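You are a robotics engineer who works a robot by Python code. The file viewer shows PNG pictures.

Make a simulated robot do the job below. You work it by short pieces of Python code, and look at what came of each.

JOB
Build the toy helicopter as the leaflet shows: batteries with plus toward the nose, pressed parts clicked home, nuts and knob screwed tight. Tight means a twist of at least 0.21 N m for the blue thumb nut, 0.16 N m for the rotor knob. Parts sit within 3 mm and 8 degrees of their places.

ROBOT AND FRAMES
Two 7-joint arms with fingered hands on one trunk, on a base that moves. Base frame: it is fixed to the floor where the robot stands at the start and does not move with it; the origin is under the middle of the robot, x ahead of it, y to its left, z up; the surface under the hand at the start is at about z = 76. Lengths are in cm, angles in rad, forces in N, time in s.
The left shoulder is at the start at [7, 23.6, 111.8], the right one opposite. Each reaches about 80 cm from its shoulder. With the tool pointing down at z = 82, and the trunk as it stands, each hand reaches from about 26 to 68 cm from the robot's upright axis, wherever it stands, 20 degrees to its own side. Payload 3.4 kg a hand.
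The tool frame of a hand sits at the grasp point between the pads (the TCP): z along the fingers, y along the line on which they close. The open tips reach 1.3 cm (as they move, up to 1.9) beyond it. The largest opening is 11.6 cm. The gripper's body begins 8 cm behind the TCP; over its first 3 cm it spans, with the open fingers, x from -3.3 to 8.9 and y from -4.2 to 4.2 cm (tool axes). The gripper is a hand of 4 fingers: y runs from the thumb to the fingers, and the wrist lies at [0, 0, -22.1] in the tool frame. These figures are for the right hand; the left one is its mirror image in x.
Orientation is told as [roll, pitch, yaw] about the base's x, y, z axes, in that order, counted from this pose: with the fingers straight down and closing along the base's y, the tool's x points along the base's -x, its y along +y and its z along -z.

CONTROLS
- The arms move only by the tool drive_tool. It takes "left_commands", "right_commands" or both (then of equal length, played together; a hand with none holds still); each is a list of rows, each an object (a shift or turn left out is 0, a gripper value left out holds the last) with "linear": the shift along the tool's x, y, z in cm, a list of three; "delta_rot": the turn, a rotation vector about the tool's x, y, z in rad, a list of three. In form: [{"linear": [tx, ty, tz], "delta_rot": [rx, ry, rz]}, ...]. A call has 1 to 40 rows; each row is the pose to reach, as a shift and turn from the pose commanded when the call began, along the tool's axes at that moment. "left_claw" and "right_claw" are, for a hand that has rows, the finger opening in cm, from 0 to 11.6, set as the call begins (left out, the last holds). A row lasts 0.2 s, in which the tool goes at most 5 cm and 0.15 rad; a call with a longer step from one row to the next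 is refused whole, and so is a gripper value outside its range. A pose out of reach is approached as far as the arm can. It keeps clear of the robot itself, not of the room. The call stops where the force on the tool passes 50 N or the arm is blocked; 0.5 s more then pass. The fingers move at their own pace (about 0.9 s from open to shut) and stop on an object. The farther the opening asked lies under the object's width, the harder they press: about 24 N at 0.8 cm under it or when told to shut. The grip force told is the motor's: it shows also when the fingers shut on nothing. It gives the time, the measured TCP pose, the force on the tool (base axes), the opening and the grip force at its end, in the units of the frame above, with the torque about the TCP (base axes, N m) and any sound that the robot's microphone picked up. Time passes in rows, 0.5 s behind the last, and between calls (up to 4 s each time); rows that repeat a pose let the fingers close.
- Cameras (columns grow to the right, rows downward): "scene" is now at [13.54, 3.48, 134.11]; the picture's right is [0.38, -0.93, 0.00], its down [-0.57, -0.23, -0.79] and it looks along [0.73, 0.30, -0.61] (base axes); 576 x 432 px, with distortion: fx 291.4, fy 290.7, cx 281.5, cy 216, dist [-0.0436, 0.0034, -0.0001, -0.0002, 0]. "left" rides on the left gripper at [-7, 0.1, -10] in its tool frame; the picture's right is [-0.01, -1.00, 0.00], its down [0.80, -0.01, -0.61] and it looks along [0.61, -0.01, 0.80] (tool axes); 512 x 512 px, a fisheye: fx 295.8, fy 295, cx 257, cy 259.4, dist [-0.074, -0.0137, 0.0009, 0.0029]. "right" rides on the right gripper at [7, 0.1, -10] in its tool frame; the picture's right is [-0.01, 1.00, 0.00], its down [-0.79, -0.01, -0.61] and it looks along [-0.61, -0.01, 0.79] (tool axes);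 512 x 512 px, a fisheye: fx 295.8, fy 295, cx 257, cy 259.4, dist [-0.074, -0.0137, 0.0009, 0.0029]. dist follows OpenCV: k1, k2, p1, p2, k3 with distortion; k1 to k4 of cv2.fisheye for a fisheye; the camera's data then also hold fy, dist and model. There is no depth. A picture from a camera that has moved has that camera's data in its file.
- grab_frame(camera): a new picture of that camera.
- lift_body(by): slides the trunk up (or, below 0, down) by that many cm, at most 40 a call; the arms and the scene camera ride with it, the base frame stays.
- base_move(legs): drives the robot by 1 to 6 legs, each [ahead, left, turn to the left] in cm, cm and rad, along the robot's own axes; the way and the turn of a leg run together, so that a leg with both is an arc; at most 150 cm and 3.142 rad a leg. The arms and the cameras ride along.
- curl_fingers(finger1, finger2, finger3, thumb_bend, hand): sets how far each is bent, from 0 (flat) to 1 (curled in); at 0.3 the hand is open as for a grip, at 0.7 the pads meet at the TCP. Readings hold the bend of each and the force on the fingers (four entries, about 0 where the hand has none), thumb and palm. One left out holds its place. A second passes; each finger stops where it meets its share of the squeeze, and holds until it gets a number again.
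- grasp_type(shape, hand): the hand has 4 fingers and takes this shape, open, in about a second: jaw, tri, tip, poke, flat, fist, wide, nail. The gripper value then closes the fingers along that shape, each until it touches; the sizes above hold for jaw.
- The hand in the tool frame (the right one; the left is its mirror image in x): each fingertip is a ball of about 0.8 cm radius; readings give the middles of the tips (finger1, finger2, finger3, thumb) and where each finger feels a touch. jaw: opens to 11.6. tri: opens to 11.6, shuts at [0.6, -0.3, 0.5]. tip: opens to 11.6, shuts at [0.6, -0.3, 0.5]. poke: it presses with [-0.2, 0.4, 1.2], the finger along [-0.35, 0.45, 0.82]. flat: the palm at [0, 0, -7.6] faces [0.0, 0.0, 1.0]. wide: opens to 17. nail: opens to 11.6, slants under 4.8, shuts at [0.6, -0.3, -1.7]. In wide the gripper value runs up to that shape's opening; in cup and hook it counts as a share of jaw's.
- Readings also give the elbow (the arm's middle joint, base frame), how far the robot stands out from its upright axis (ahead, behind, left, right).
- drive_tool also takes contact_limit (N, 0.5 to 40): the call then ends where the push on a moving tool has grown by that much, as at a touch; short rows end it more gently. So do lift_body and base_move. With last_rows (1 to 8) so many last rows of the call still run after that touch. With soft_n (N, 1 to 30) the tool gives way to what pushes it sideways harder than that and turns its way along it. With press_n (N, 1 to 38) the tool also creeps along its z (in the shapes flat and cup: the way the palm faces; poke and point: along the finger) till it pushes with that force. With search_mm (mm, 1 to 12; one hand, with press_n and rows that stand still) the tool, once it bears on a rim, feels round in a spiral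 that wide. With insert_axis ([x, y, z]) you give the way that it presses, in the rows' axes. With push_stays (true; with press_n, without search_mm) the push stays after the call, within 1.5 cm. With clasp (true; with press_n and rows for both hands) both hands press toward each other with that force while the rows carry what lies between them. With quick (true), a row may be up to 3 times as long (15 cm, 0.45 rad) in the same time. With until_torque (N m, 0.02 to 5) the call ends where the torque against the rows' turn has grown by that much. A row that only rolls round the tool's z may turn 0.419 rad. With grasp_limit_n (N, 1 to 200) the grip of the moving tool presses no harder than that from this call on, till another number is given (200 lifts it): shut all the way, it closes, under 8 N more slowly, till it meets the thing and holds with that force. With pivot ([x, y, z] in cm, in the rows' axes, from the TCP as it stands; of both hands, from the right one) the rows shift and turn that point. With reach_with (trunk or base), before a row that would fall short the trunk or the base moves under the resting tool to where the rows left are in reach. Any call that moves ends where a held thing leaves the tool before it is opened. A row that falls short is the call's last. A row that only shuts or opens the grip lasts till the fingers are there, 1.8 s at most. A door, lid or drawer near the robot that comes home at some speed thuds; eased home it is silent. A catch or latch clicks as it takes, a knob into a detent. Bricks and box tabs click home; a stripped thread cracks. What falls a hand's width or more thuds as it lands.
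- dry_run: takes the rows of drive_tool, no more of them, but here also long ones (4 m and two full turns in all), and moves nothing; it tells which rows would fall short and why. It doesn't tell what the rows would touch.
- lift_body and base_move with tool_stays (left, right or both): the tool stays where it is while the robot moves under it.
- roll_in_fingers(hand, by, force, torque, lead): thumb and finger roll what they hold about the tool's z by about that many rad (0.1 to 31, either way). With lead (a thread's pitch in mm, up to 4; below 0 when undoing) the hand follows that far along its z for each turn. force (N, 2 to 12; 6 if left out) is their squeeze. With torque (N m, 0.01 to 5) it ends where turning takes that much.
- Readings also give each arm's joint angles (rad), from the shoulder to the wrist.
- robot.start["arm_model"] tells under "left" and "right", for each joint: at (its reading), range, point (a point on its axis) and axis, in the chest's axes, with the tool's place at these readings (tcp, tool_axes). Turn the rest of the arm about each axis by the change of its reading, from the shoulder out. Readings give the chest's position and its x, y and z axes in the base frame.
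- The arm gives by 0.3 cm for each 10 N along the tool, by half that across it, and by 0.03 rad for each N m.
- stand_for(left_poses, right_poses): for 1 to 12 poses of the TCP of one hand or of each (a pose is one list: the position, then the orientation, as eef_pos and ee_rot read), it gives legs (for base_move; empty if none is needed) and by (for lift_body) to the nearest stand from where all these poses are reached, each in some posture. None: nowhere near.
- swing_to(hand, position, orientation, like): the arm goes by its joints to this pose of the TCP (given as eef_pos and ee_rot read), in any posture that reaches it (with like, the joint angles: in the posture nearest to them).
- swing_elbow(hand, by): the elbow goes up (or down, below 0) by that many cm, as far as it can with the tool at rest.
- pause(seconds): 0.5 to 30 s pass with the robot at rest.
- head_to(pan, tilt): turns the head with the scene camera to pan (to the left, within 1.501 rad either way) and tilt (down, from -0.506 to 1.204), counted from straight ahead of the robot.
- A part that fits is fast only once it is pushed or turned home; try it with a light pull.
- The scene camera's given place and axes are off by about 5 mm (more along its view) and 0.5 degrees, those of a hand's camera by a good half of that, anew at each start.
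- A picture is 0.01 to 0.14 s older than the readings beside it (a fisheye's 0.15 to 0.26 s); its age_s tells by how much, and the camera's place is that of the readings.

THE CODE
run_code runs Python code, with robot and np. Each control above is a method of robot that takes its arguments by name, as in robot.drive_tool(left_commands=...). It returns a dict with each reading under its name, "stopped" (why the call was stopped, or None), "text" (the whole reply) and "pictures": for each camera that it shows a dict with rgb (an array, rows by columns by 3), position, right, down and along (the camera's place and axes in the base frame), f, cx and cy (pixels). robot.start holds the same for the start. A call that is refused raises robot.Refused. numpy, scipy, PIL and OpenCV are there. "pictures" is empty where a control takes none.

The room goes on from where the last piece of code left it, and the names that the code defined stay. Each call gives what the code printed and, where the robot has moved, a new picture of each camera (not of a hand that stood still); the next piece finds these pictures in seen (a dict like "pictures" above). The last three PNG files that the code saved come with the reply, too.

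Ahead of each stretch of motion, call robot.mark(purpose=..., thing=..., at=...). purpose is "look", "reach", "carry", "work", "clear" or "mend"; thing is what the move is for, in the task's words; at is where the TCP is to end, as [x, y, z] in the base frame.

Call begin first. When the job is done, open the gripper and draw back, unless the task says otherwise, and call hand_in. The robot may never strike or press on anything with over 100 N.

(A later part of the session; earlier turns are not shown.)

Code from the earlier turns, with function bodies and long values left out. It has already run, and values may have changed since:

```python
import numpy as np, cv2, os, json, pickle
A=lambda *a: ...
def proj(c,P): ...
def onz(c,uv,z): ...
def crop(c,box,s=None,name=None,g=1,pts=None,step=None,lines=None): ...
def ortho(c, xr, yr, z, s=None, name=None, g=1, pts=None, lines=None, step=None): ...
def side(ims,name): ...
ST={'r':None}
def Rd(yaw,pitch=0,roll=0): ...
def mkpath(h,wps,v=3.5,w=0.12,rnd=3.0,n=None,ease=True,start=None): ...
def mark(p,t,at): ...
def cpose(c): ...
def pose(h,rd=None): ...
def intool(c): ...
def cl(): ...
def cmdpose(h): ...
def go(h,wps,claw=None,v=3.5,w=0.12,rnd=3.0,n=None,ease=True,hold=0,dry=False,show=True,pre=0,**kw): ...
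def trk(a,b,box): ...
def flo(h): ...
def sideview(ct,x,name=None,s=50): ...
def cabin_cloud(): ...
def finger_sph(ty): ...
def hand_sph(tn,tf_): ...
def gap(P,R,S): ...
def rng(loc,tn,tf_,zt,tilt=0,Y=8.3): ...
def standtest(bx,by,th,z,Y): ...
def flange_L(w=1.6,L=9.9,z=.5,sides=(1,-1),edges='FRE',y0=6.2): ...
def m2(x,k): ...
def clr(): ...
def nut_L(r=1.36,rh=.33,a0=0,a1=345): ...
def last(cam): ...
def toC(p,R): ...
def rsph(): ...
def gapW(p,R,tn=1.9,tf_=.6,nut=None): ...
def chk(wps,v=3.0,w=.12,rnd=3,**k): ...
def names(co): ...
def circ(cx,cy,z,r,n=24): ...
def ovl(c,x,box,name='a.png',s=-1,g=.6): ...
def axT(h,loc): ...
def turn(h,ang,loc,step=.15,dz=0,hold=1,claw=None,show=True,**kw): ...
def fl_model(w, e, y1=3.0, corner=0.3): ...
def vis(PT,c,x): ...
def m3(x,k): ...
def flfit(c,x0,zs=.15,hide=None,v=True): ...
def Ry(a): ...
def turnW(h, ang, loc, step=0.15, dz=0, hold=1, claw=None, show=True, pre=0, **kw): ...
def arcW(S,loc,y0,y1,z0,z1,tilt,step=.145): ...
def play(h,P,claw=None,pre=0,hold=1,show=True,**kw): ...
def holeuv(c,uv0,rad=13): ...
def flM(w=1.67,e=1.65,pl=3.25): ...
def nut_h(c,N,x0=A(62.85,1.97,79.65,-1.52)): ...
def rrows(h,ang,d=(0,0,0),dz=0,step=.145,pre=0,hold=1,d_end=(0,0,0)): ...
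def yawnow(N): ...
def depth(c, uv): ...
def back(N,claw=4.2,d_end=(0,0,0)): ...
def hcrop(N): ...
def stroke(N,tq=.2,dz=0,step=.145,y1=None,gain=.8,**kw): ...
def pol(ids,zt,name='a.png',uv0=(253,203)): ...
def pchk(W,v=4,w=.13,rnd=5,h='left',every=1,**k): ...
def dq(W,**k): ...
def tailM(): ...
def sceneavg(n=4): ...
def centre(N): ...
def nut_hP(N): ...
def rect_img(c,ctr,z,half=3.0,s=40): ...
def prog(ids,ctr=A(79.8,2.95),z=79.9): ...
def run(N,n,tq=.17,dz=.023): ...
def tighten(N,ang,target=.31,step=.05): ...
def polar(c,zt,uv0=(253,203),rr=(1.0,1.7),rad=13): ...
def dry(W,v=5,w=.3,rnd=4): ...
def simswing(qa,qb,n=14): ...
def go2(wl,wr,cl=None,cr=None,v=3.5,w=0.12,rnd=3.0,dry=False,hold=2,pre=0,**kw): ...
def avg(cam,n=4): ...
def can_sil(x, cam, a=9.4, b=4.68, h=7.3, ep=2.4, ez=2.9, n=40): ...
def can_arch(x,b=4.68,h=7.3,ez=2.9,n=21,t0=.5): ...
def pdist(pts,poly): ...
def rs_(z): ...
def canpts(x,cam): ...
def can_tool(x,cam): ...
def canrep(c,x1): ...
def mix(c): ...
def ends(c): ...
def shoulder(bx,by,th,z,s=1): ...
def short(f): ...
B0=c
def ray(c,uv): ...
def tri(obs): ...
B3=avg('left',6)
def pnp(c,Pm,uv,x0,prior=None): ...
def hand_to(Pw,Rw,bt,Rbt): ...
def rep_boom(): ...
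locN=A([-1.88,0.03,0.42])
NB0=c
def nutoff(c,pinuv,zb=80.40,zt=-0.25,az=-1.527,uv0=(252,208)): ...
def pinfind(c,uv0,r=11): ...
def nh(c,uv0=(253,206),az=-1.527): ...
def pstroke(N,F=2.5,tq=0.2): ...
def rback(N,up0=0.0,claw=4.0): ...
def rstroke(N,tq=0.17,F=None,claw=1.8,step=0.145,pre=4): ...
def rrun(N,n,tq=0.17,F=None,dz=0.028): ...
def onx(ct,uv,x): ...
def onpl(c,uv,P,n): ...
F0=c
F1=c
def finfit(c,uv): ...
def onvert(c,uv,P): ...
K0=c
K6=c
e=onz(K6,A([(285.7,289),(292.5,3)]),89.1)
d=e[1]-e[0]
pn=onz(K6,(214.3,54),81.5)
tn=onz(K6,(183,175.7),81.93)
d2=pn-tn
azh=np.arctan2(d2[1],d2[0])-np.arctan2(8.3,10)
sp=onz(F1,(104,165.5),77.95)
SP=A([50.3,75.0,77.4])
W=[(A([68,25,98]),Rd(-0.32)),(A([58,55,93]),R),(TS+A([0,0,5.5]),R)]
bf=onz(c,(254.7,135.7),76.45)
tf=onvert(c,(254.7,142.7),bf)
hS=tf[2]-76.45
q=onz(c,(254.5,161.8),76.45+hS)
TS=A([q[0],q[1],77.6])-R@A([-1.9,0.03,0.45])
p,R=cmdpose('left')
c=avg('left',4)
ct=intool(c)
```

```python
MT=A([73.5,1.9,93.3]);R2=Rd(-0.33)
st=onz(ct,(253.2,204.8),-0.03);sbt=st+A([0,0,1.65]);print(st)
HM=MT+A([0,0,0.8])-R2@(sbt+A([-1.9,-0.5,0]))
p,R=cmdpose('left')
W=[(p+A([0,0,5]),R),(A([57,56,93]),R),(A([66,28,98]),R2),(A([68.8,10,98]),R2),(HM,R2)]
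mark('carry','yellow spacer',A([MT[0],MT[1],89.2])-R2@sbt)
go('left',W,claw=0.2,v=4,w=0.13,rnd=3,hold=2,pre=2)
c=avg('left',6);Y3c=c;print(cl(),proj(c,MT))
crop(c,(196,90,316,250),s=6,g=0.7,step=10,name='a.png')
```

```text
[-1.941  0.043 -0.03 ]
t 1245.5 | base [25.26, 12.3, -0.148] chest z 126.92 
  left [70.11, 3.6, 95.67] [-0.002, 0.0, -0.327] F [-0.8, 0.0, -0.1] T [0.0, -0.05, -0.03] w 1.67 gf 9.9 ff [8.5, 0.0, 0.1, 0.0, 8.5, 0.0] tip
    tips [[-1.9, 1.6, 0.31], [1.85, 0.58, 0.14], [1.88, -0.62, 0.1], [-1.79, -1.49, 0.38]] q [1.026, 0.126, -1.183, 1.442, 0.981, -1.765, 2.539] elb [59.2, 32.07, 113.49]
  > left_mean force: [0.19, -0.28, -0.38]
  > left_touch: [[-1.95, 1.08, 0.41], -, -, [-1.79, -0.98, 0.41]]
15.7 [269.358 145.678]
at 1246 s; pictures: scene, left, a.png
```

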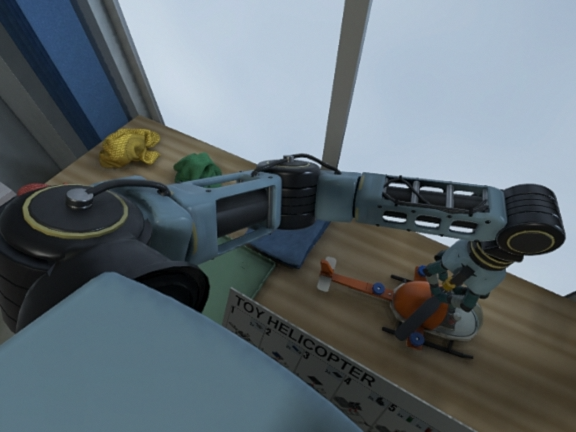

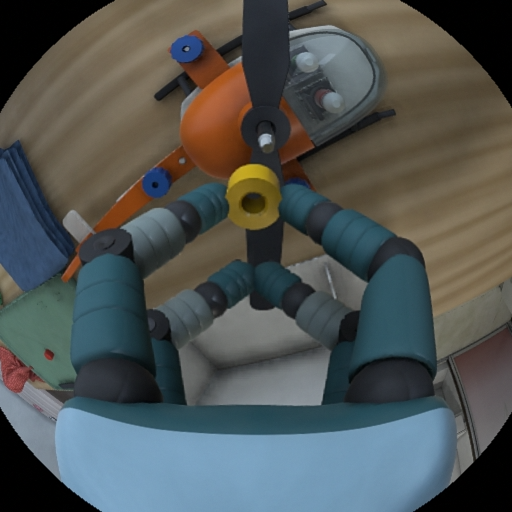

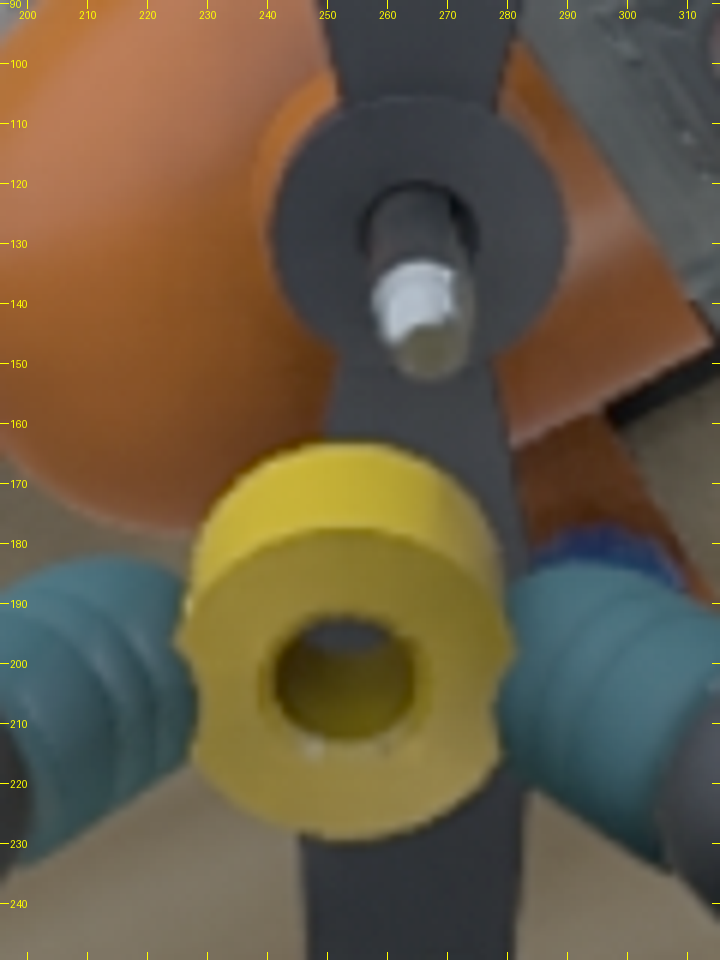

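```python
ct=intool(c);st=onz(ct,(253.2,204.2),-0.02);sbt=st+A([0,0,1.65])
MT=onz(c,(267,147.8),93.3);pc,Rc_=cpose(c);d=MT+A([0,0,0.4])-(pc+Rc_@sbt);print(MT,d)
def bluehole(c,P,rad=7):
    uv=proj(c,P)
    for _ in range(3): uv,n_=holeuv(c,uv,rad)
    return onz(c,uv,P[2])
PN=bluehole(c,A([81.2,5.8,81.5]));TN=bluehole(c,A([70.55,13.1,81.93]));print(PN,TN)
p,R=cmdpose('left')
go('left',[(p+d,R)],v=1.0,hold=2)
c=avg('left',5);pc,Rc_=cpose(c);sh1=bluehole(c,PN)-PN;print('shift',sh1,'spacer bottom',pc+Rc_@sbt)
off=MT+sh1*0.75-(pc+Rc_@sbt);print('off',off)
crop(c,(146,40,316,250),s=4,g=0.7,step=10,name='a.png')
```

```text
[73.436  2.028 93.3  ] [ 1.314 -1.054 -0.371]
[81.221  5.859 81.5  ] [70.546 13.208 81.93 ]
t 1246.9 | base [25.26, 12.3, -0.148] chest z 126.92 
  left [71.28, 2.63, 95.19] [-0.002, 0.0, -0.327] F [0.4, 0.1, -0.4] T [0.02, -0.02, 0.04] w 1.67 gf 10.2 ff [8.5, 0.0, 0.0, 0.0, 8.4, 0.0] tip
    tips [[-1.9, 1.6, 0.31], [1.85, 0.58, 0.14], [1.88, -0.62, 0.1], [-1.79, -1.49, 0.38]] q [1.045, 0.075, -1.185, 1.337, 0.974, -1.737, 2.498] elb [59.56, 30.76, 113.97]
  > left_mean force: [-0.14, -0.03, -0.18]
  > left_touch: [[-1.89, 1.07, 0.4], -, -, [-1.75, -1.01, 0.41]]
shift [ 0.087 -0.174  0.   ] spacer bottom [73.393  1.968 93.674]
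off [ 0.108 -0.071 -0.374]
at 1247 s; pictures: scene, left, a.png
```

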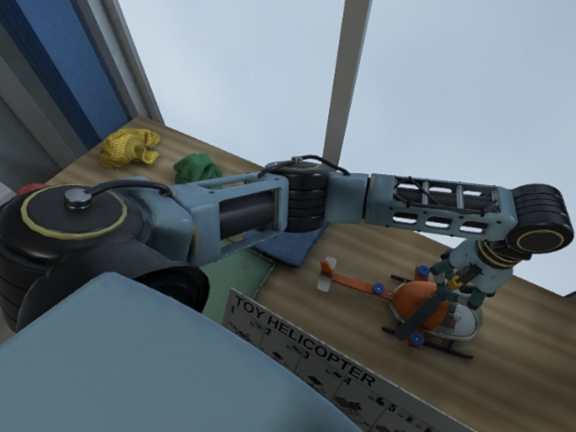

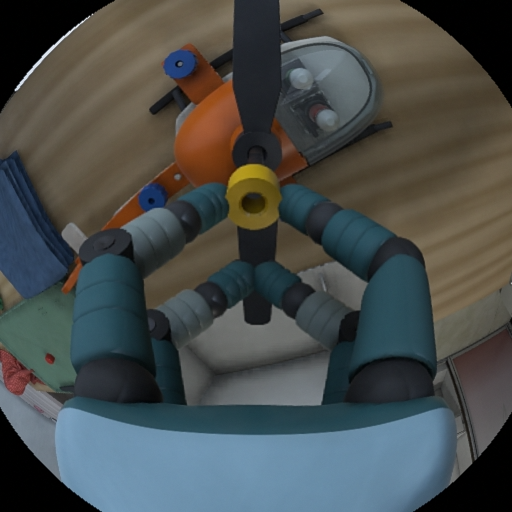

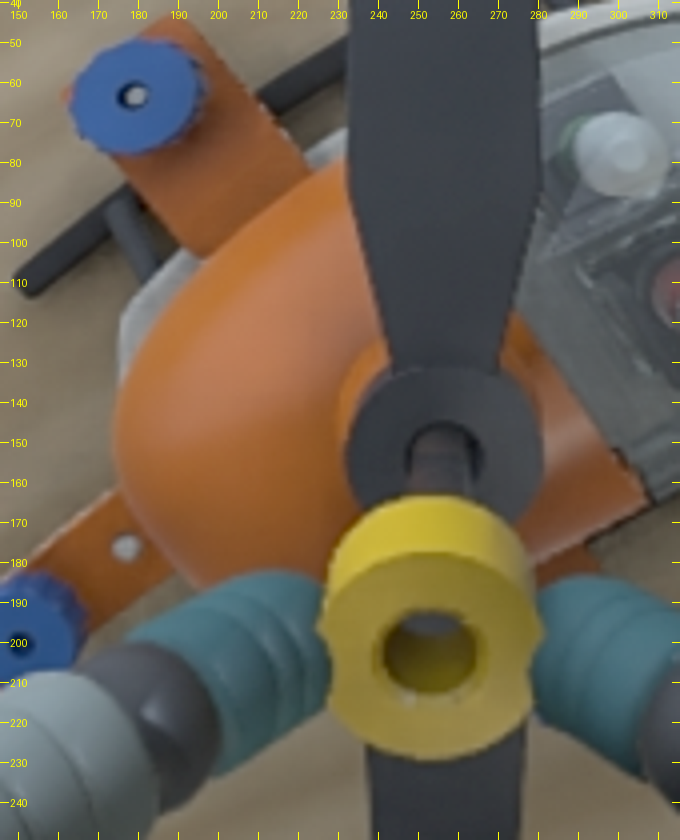

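```python
p,R=cmdpose('left');dd=A([0.11,-0.1,0])
go('left',[(p+dd+A([0,0,-0.2]),R),(p+dd+A([0.04,-0.08,-4.75]),R)],v=0.35,rnd=0,ease=False,hold=2,contact_limit=2.0)
c=avg('left',4);pc,Rc_=cpose(c);print('spacer bottom',pc+Rc_@sbt)
crop(c,(196,130,316,290),s=5,g=0.7,step=10,name='a.png')
```

```text
t 1250.5 | base [25.26, 12.3, -0.148] chest z 126.89 | STOP: stopped in row 16 (left hand): the force on the tool changed by as much as was asked; the commanded pose now l
  left [71.63, 2.42, 90.77] [-0.002, 0.0, -0.327] F [0.3, -0.7, 0.5] T [0.02, -0.03, 0.0] w 1.12 gf 10.2 ff [8.6, 0.1, 0.0, 0.1, 0.1, 0.0] tip
    tips [[-1.87, 1.24, 0.47], [1.82, 0.54, 0.19], [1.86, -0.52, 0.13], [-1.9, -1.17, 0.42]] q [1.007, 0.061, -1.244, 1.251, 0.946, -1.627, 2.468] elb [58.98, 30.46, 112.76]
  > left_mean force: [0.21, -0.21, 3.92]
  > left_touch: [[-1.91, 1.2, 0.47], -, -, -]
spacer bottom [73.534  1.795 89.045]
at 1251 s; pictures: scene, left, a.png
```

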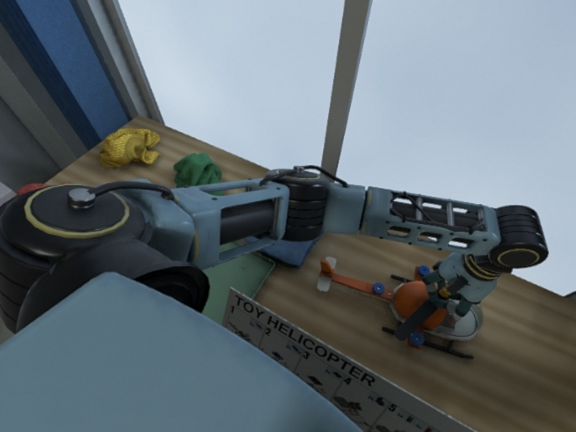

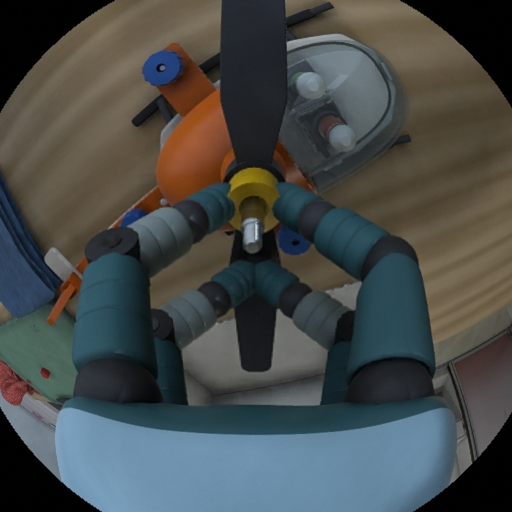

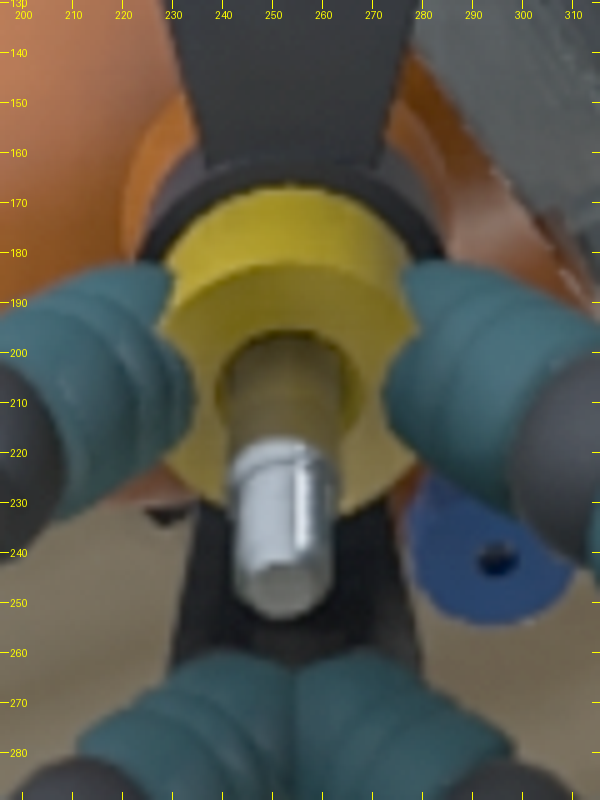

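```python
p,R=pose('left')
mark('clear','yellow spacer',p+A([0,1,8]))
go('left',[(p+A([0,0,0.1]),R)],n=1,ease=False,hold=3,claw=4.2,show=False);print(ST['r']['left_finger forces'],ST['r']['left_gripper_width'])
p,R=cmdpose('left')
go('left',[(p+A([0,0,5.2]),R),(p+A([-0.5,3,7.5]),R)],v=2.5,rnd=1.2,hold=1)
c=avg('left',3);Y5c=c
side([ortho(NB0,(24,36),(50,80),77.75,s=22,g=0.6,step=1)],'a.png')
side([ortho(B0,(24,36),(56,86),77.75,s=22,g=0.6,step=1),ortho(B3,(24,36),(56,86),77.75,s=22,g=0.6,step=1)],'b.png')
crop(avg('right',4),(190,320,310,400),s=8,g=0.7,name='c.png')
```

```text
[0.0, 0.0, 0.0, 0.0, 0.0, 0.1] 4.28
t 1253.3 | base [25.26, 12.3, -0.148] chest z 126.89 
  left [70.91, 5.47, 98.37] [-0.002, -0.002, -0.327] F [0.3, -1.1, -0.4] T [0.05, 0.0, 0.01] w 4.32 gf 0.0 ff [0.0, 0.0, 0.0, 0.0, 0.1, 0.0] tip
    tips [[-1.87, 2.91, 0.49], [1.92, 2.88, 0.45], [1.89, -2.87, 0.44], [-1.89, -3.01, 0.38]] q [1.056, 0.175, -1.136, 1.499, 1.021, -1.822, 2.529] elb [59.94, 33.5, 114.61]
at 1253 s; pictures: scene, left, a.png, b.png, c.png
```

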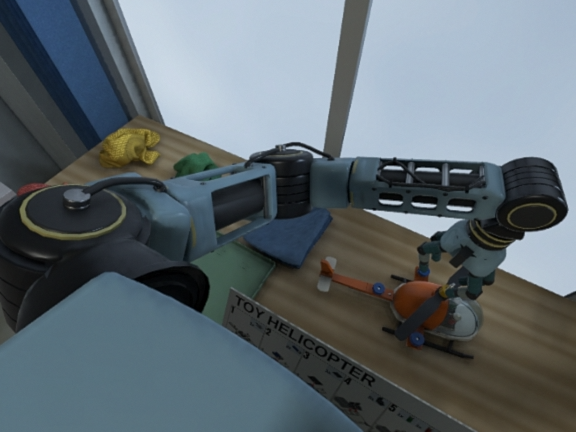

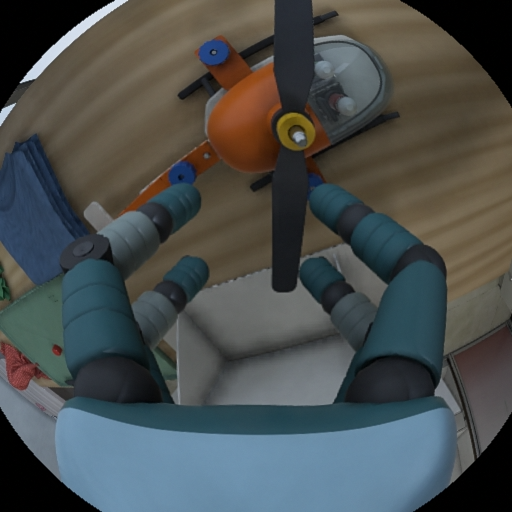

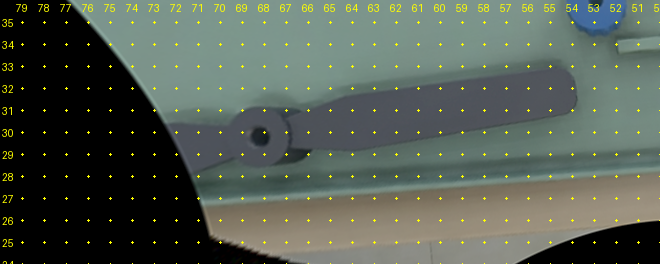

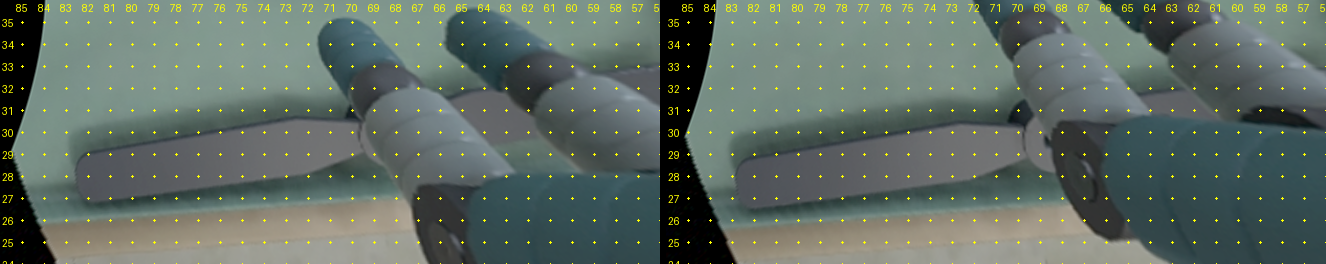

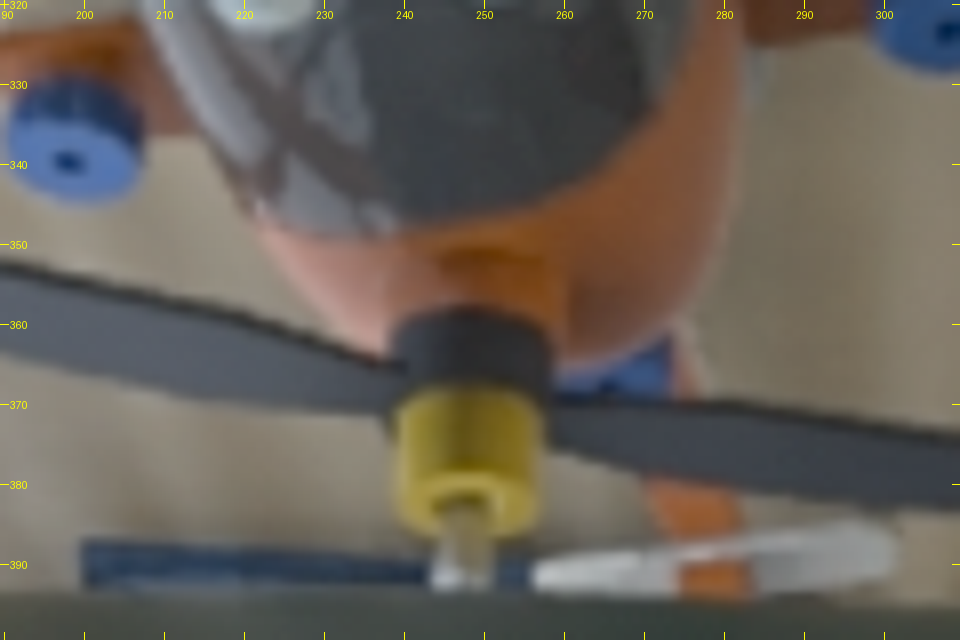

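```python
R=Rd(-1.49);HB2=A([29.8,68.2,77.8])
T0=A([30.9,68.3,78.38])-R@A([-1.9,0,0.45])
mark('reach','second rotor blade',T0)
W=[(A([68,25,98]),Rd(-0.5)),(A([58,52,94]),Rd(-0.9)),(A([42,68,90]),Rd(-1.3)),(T0+A([0,0,4.0]),R)]
pchk(W+[(T0,R),(T0+A([2.3,0,0]),R),(T0+A([1.2,0,-0.9]),Rd(-1.42))],v=4.2,w=0.13,rnd=5,every=3)
```

```text
leaflet hand/arm, cabin: [(17.0, 16.5, 5.4), (15.6, 19.0, 15.6), (12.7, 22.6, 24.4), (12.3, 23.5, 35.1), (17.1, 26.3, 44.3), (21.3, 26.3, 53.7), (27.4, 26.3, 61.7), (29.3, 26.3, 65.0)]
q end [ 1.33  2.27 -2.5   1.64  1.79 -0.47 -0.61]
dry 24 every row is in reach
at 1253 s; pictures: scene
```

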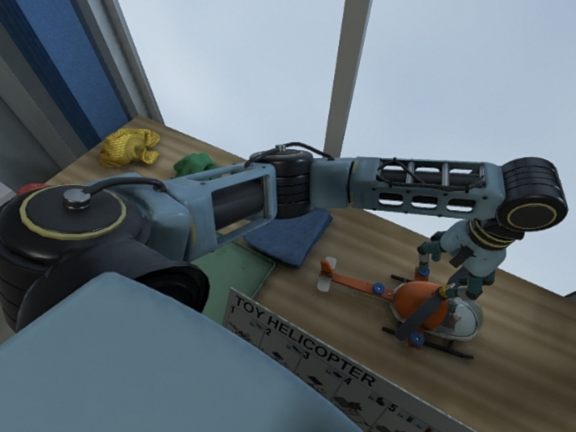

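```python
go('left',W,claw=4.6,v=4.2,w=0.13,rnd=5,hold=2)
c=avg('left',5);J0=c
side([crop(c,(216,90,376,300),s=4,g=0.6,step=10),ortho(c,(24,36),(60,76),77.75,s=45,g=0.6,step=1)],'a.png')
```

```text
t 1259.1 | base [25.26, 12.3, -0.148] chest z 126.81 
  left [30.81, 70.09, 82.93] [0.002, -0.002, -1.486] F [-0.3, 0.9, -0.1] T [-0.02, 0.02, -0.01] w 4.69 gf 0.1 ff [0.0, 0.0, 0.1, 0.1, 0.0, 0.0] tip
    tips [[-1.93, 3.09, 0.52], [1.91, 3.07, 0.37], [1.92, -3.02, 0.36], [-1.92, -3.09, 0.46]] q [1.065, 2.265, -2.367, 1.742, 2.0, -0.387, -0.735] elb [23.92, 59.05, 132.63]
  > left_mean force: [0.01, 0.12, -0.11]
at 1259 s; pictures: scene, left, a.png
```

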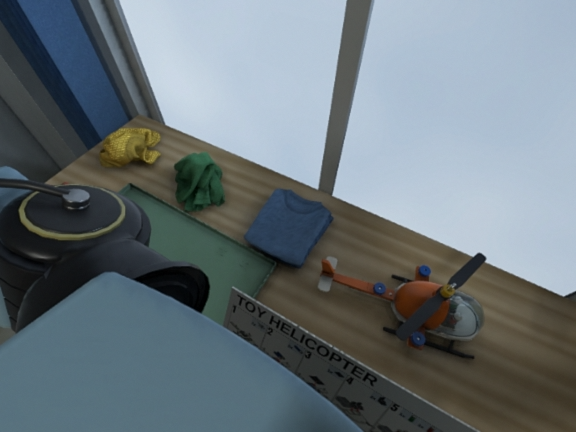

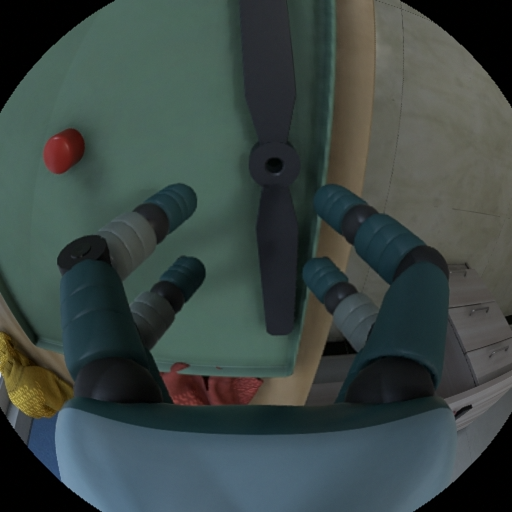

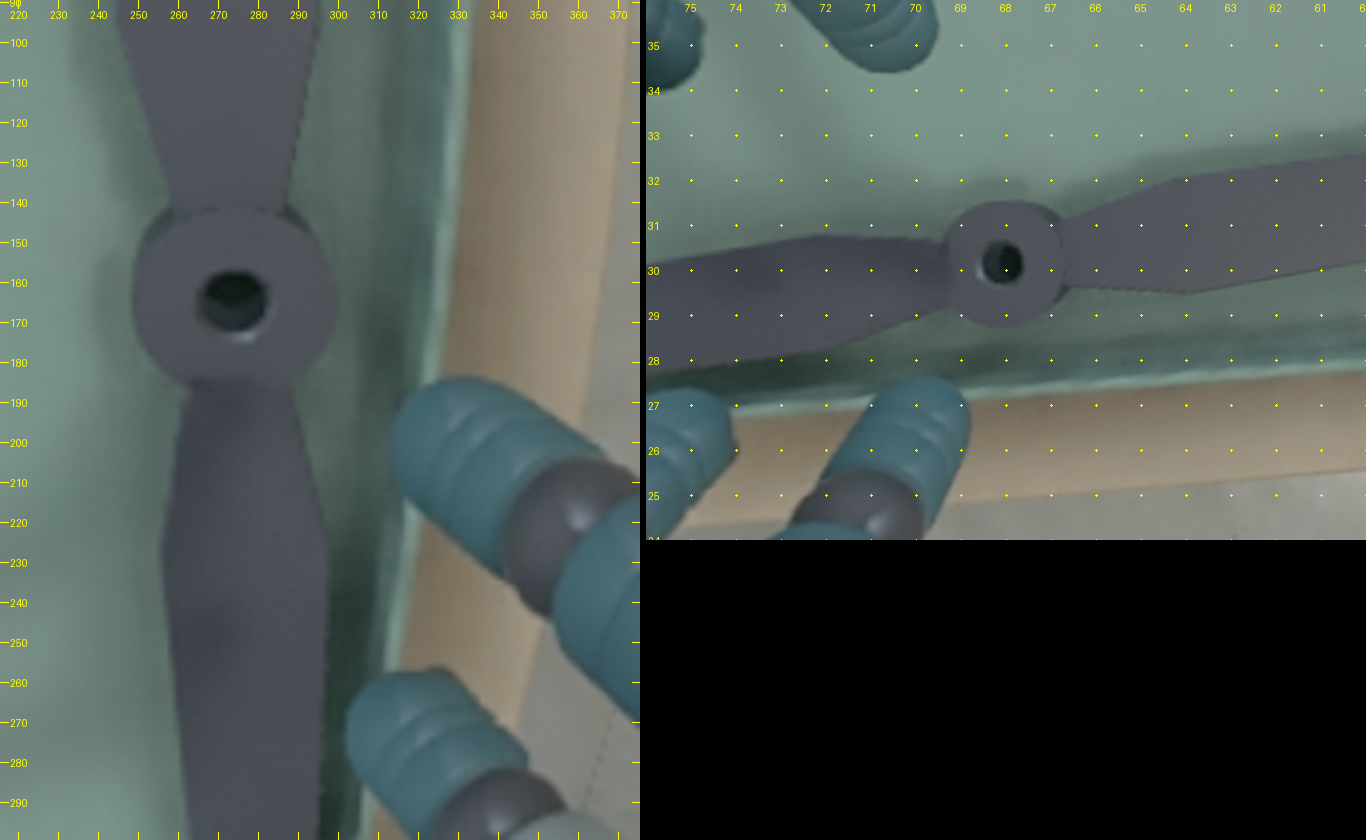

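```python
tipR=A([-1.92,-3.09,0.46]);R=Rd(-1.487)
T0=A([28.07,67.95,78.33])-R@tipR;print(T0)
go('left',[(T0+A([0,0,1.5]),R),(T0,R)],v=1.0,rnd=0.5,hold=2,contact_limit=1.8)
c=avg('left',4);J1=c;pc,Rc_=cpose(c);print('tip',pc+Rc_@tipR,'hub',onz(c,(283,198),77.8))
side([crop(c,(226,140,376,300),s=5,g=0.6,step=10)],'a.png')
```

```text
[30.988 70.122 78.79 ]
t 1261.8 | base [25.26, 12.3, -0.148] chest z 126.81 | STOP: stopped in row 8 (left hand): the force on the tool changed by as much as was asked; the commanded pose now li
  left [30.75, 70.47, 78.91] [-0.005, 0.003, -1.489] F [0.3, -0.4, 1.0] T [-0.02, 0.02, 0.0] w 4.49 gf 0.0 ff [0.0, 0.0, 0.1, 0.0, 0.5, 0.0] tip
    tips [[-1.93, 3.09, 0.52], [1.91, 3.07, 0.37], [1.85, -3.11, 0.37], [-1.91, -3.13, 0.43]] q [1.22, 2.162, -2.543, 1.62, 2.012, -0.333, -0.737] elb [25.14, 60.1, 129.34]
  > left_mean force: [0.4, 0.3, 0.66]
  > left_touch: [-, -, -, [-1.92, -3.58, 1.17]]
tip [27.944 68.094 78.473] hub [29.806 68.485 77.8  ]
at 1262 s; pictures: scene, left, a.png
```

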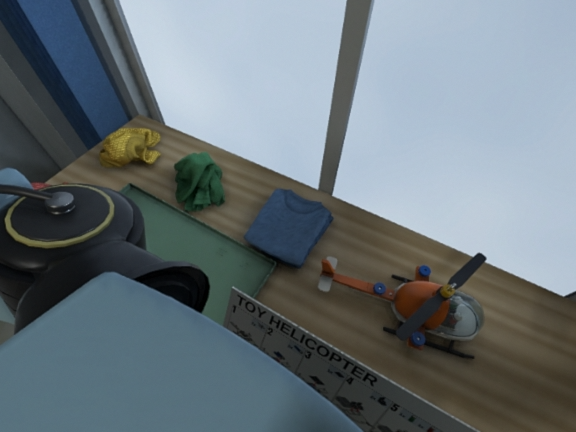

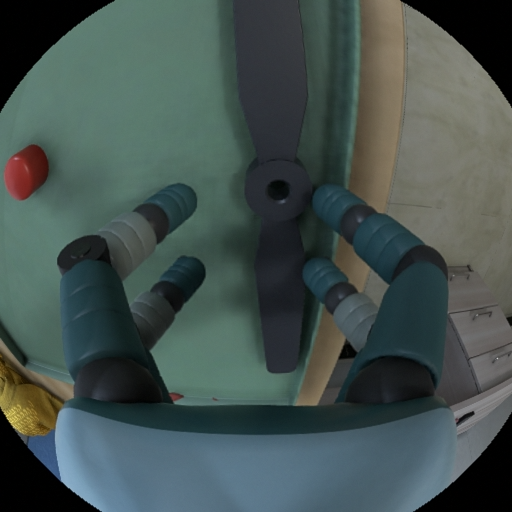

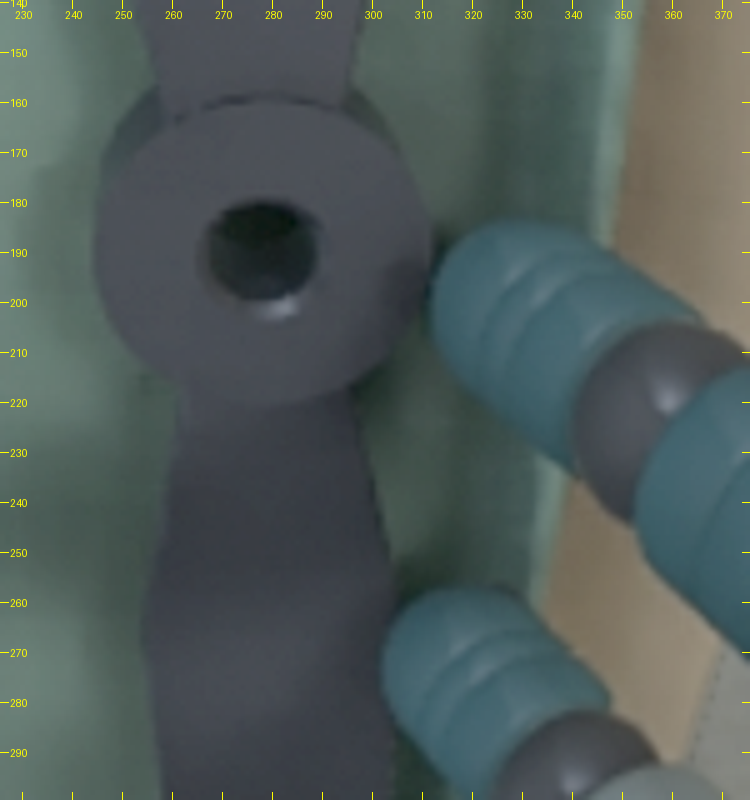

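```python
p,R=cmdpose('left');ex=R[:,1]
mark('work','second rotor blade',p+2.3*ex+A([0,0,-0.6]))
go('left',[(p+0.4*ex+A([0,-0.05,-0.05]),R),(p+1.0*ex+A([0,-0.1,-0.45]),R),(p+2.3*ex+A([0,-0.1,-0.7]),R)],v=0.4,rnd=0.1,hold=2,contact_limit=3)
c=avg('left',4);J2=c;pc,Rc_=cpose(c);print('tip',pc+Rc_@tipR)
side([crop(c,(206,140,376,300),s=4,g=0.6,step=10),ortho(c,(25,37),(60,76),77.75,s=40,g=0.6,step=1)],'a.png')
```

```text
t 1263.9 | base [25.26, 12.3, -0.148] chest z 126.8 | STOP: stopped in row 8 (left hand): the force on the tool changed by as much as was asked; the commanded pose now li
  left [32.52, 70.5, 78.32] [-0.005, 0.004, -1.487] F [0.2, 0.6, -0.8] T [-0.01, -0.01, -0.01] w 4.6 gf 0.0 ff [0.0, 0.0, 0.1, 0.0, 0.0, 0.0] tip
    tips [[-1.93, 3.09, 0.52], [1.91, 3.07, 0.37], [1.92, -3.05, 0.42], [-1.91, -3.13, 0.43]] q [1.22, 2.105, -2.541, 1.606, 2.009, -0.326, -0.682] elb [26.26, 61.02, 129.09]
tip [29.62  68.212 77.859]
at 1264 s; pictures: scene, left, a.png
```

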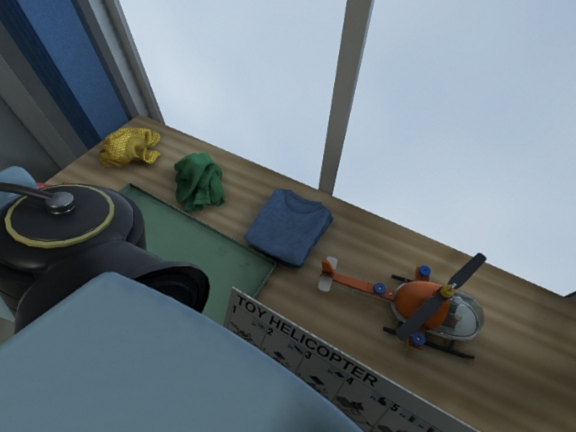

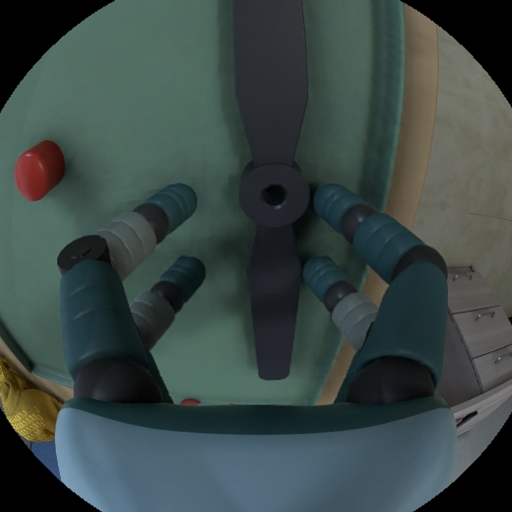

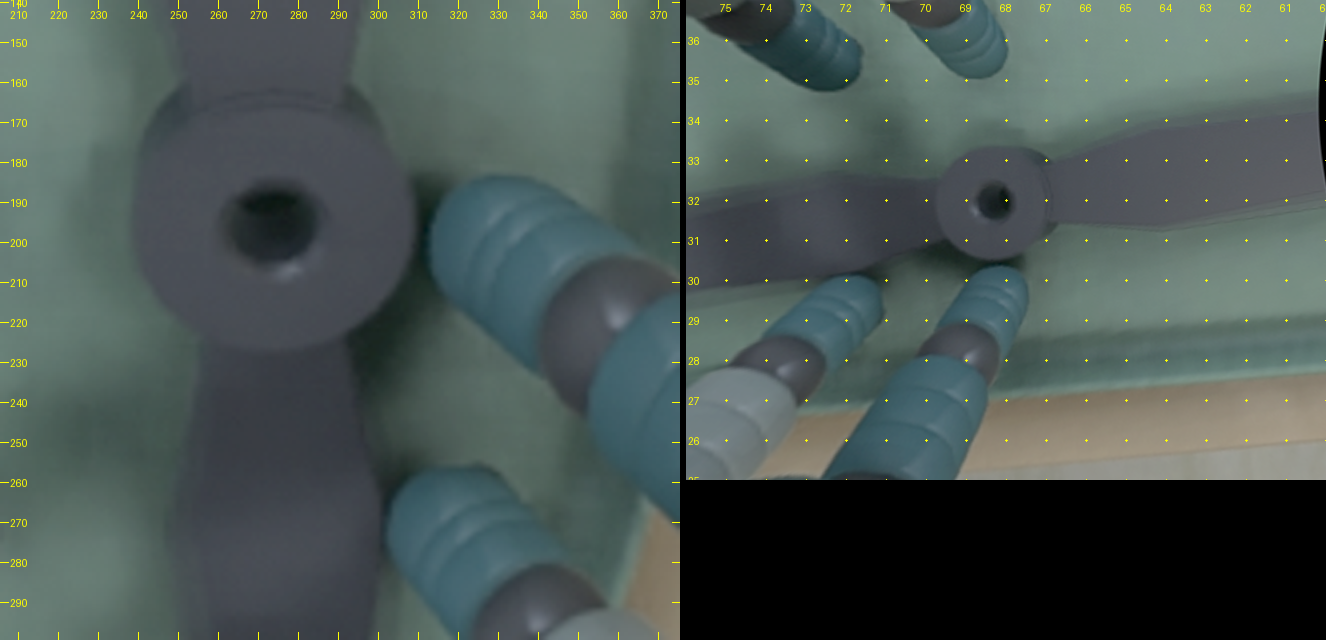

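```python
c=avg('left',4);J2=c
def darkhole(c,uv0,r=16):
    u,v=uv0
    for _ in range(3):
        u0,v0=int(round(u)),int(round(v));s=cv2.GaussianBlur(c['rgb'].astype(np.float32).mean(2),(0,0),0.8)[v0-r:v0+r+1,u0-r:u0+r+1]
        vv,uu=np.mgrid[-r:r+1,-r:r+1];rr=np.hypot(uu,vv);ref=np.median(s[(rr>r-2)&(rr<=r)]);mk=(s<0.7*ref)&(rr<r)
        u,v=u0+uu[mk].mean(),v0+vv[mk].mean()
    return A([u,v])
hu=darkhole(c,(273,195))+A([0,2.0]);hb=onz(c,hu,77.8);e=onz(c,A([(273.5,379),(268.5,3)]),77.72);d=e[1]-e[0];BA=np.arctan2(d[1],d[0]);print(hu,hb,BA)
R=Rd(BA);TB=A([hb[0],hb[1],77.5])-R@A([-1.9,0.03,0.45])
mark('reach','second rotor blade',TB)
p,_=cmdpose('left')
go('left',[(A([TB[0],TB[1],p[2]-0.1]),R),(TB,R)],v=0.5,rnd=0.2,hold=2,claw=4.1,contact_limit=3)
c=avg('left',4);J3=c
side([crop(c,(196,0,316,400),s=2,g=0.6,step=20),crop(c,(176,150,356,310),s=5,g=0.6,step=10)],'a.png')
```

```text
[273.5   196.249] [31.959 68.273 77.8  ] -1.4416774130067234
t 1265.7 | base [25.26, 12.3, -0.148] chest z 127.0 
  left [31.63, 70.16, 77.89] [0.003, 0.0, -1.445] F [0.0, -0.3, 0.1] T [0.02, -0.03, -0.01] w 4.04 gf 0.1 ff [0.1, 0.0, 0.0, 0.1, 0.0, 0.0] tip
    tips [[-1.87, 2.81, 0.51], [1.85, 2.76, 0.51], [1.97, -2.87, 0.53], [-1.92, -2.83, 0.54]] q [1.124, 2.011, -2.58, 1.592, 2.407, -0.22, -0.946] elb [28.85, 61.48, 129.03]
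  > left_mean force: [0.25, 0.1, -0.27]
at 1266 s; pictures: scene, left, a.png
```

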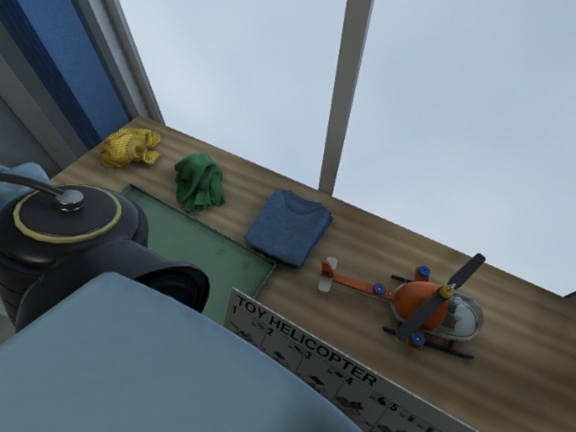

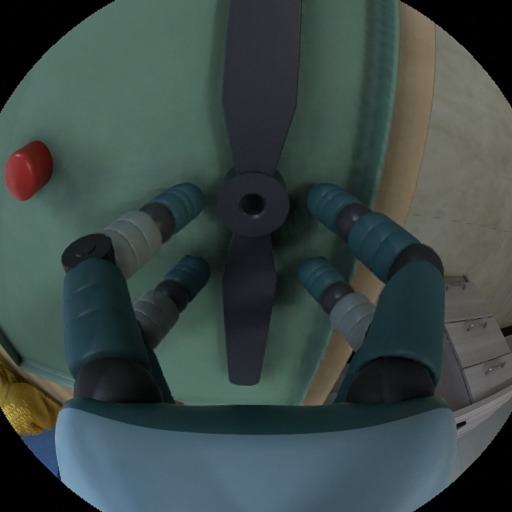

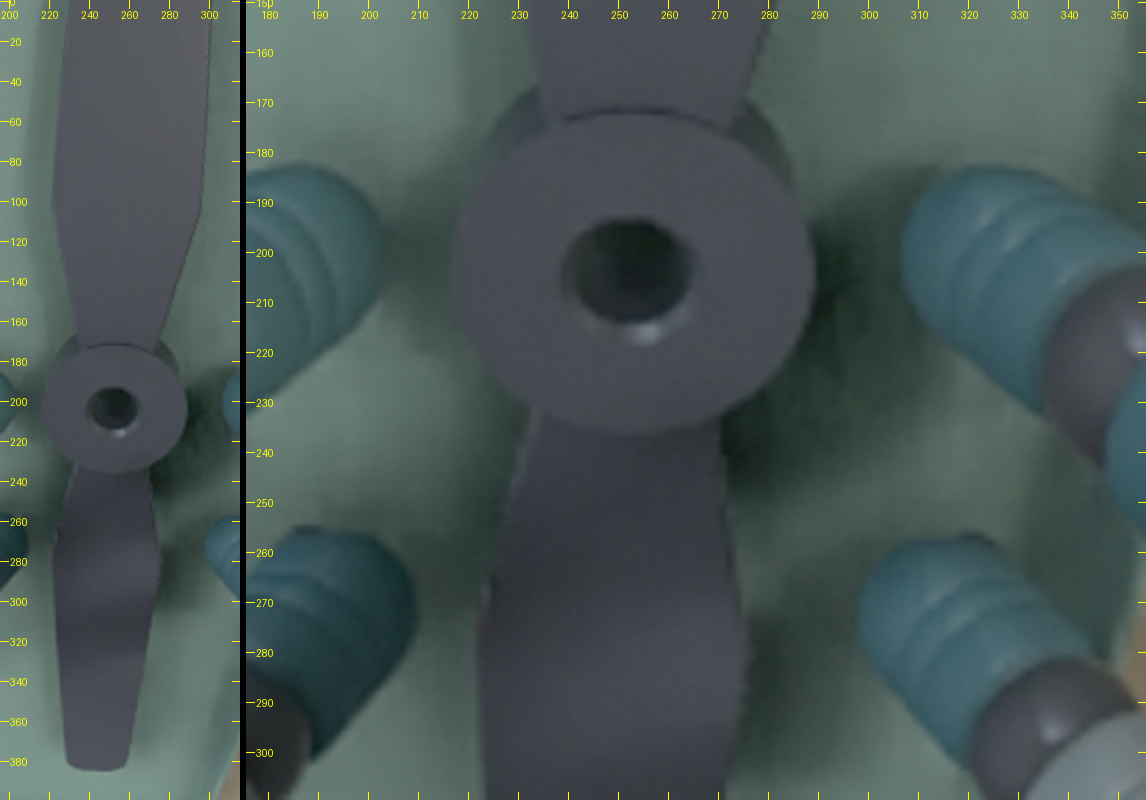

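```python
p,R=cmdpose('left')
go('left',[(p+A([0,0,0.06]),R)],n=1,ease=False,hold=7,claw=0,grasp_limit_n=9)
J4=avg('left',3);ff=ST['r']['left_finger forces']
YB2=-1.298-np.radians(35);R2=Rd(YB2)
if min(ff[0],ff[1],ff[2],ff[4])>3:
    p,R=cmdpose('left')
    mark('carry','second rotor blade',A([73.5,1.8,92.2])-R2@A([-1.9,0,0]))
    go('left',[(p+A([0,0,4.0]),R)],v=1.2,hold=1)
c=avg('left',4);J5=c
side([crop(J4,(196,0,316,400),s=2,g=0.6,step=20),crop(c,(196,0,316,400),s=2,g=0.6,step=20),crop(c,(196,150,316,310),s=5,g=0.6,step=10)],'a.png')
HM=A([73.5,1.8,94.5])-R2@A([-1.9-2.0,2.2,1.35])
p,R=cmdpose('left')
W=[(p+A([3,0,6]),R),(A([50,62,94]),Rd(-1.35)),(A([65,42,98]),Rd(-1.5)),(A([71.5,20,98]),Rd(-1.8)),(HM,R2)]
pchk(W,v=3.2,w=0.1,rnd=3,every=3)
P=mkpath('left',W,3.2,0.1,3,start=cmdpose('left'))
print([(np.round(p_+R_@A([12.5,0,0]),0).tolist(),np.round(p_+R_@A([-16.3,0,0]),0).tolist()) for p_,R_ in P[::3]])
```

```text
t 1268.1 | base [25.26, 12.3, -0.148] chest z 126.72 
  left [31.73, 70.36, 77.99] [0.003, 0.0, -1.445] F [0.8, -1.0, 0.9] T [0.01, 0.0, 0.01] w 2.16 gf 9.7 ff [8.5, 8.5, 8.0, 0.0, 8.9, 0.0] tip
    tips [[-1.95, 1.87, 0.5], [1.9, 1.69, 0.49], [1.91, -1.88, 0.4], [-1.92, -1.76, 0.34]] q [1.086, 2.0, -2.56, 1.597, 2.492, -0.213, -1.018] elb [29.37, 61.6, 129.39]
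  > left_mean force: [-0.08, 0.02, -0.01]
  > left_touch: [[-1.87, 1.45, 0.4], [2.04, 1.18, 0.44], [2.05, -1.25, 0.38], [-1.81, -1.19, 0.44]]
t 1269.6 | base [25.26, 12.3, -0.148] chest z 126.72 
  left [31.74, 70.22, 81.92] [0.003, 0.0, -1.445] F [0.4, -0.5, 0.4] T [-0.01, 0.01, -0.04] w 2.16 gf 9.0 ff [8.5, 8.6, 8.1, 0.0, 9.0, 0.1] tip
    tips [[-1.95, 1.87, 0.5], [1.9, 1.69, 0.49], [1.91, -1.88, 0.4], [-1.92, -1.76, 0.34]] q [0.873, 2.1, -2.342, 1.716, 2.431, -0.248, -0.967] elb [28.65, 61.1, 133.02]
  > left_touch: [[-1.89, 1.43, 0.47], [2.02, 1.18, 0.44], [1.98, -1.37, 0.34], [-1.89, -1.23, 0.35]]
leaflet hand/arm, cabin: [(29.4, 26.2, 64.8), (26.8, 26.2, 61.3), (21.9, 26.2, 55.1), (17.1, 26.2, 48.5), (14.5, 26.2, 41.4), (13.7, 26.2, 35.2), (14.6, 26.2, 26.8), (16.4, 26.2, 19.1), (17.4, 26.1, 12.0), (17.6, 26.2, 4.0)]
q end [-1.15  2.57  0.9   1.95  1.73 -0.78  1.04]
dry 29 every row is in reach
[([31.0, 83.0, 83.0], [35.0, 54.0, 83.0]), ([37.0, 81.0, 89.0], [41.0, 52.0, 89.0]), ([44.0, 76.0, 93.0], [50.0, 48.0, 93.0]), ([51.0, 70.0, 95.0], [56.0, 42.0, 95.0]), ([57.0, 63.0, 96.0], [61.0, 34.0, 96.0]), ([63.0, 55.0, 98.0], [66.0, 27.0, 98.0]), ([68.0, 46.0, 98.0], [67.0, 18.0, 98.0]), ([72.0, 37.0, 98.0], [67.0, 9.0, 98.0]), ([75.0, 28.0, 97.0], [68.0, -0.0, 97.0]), ([77.0, 19.0, 96.0], [67.0, -8.0, 96.0])]
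at 1270 s; pictures: scene, left, a.png
```

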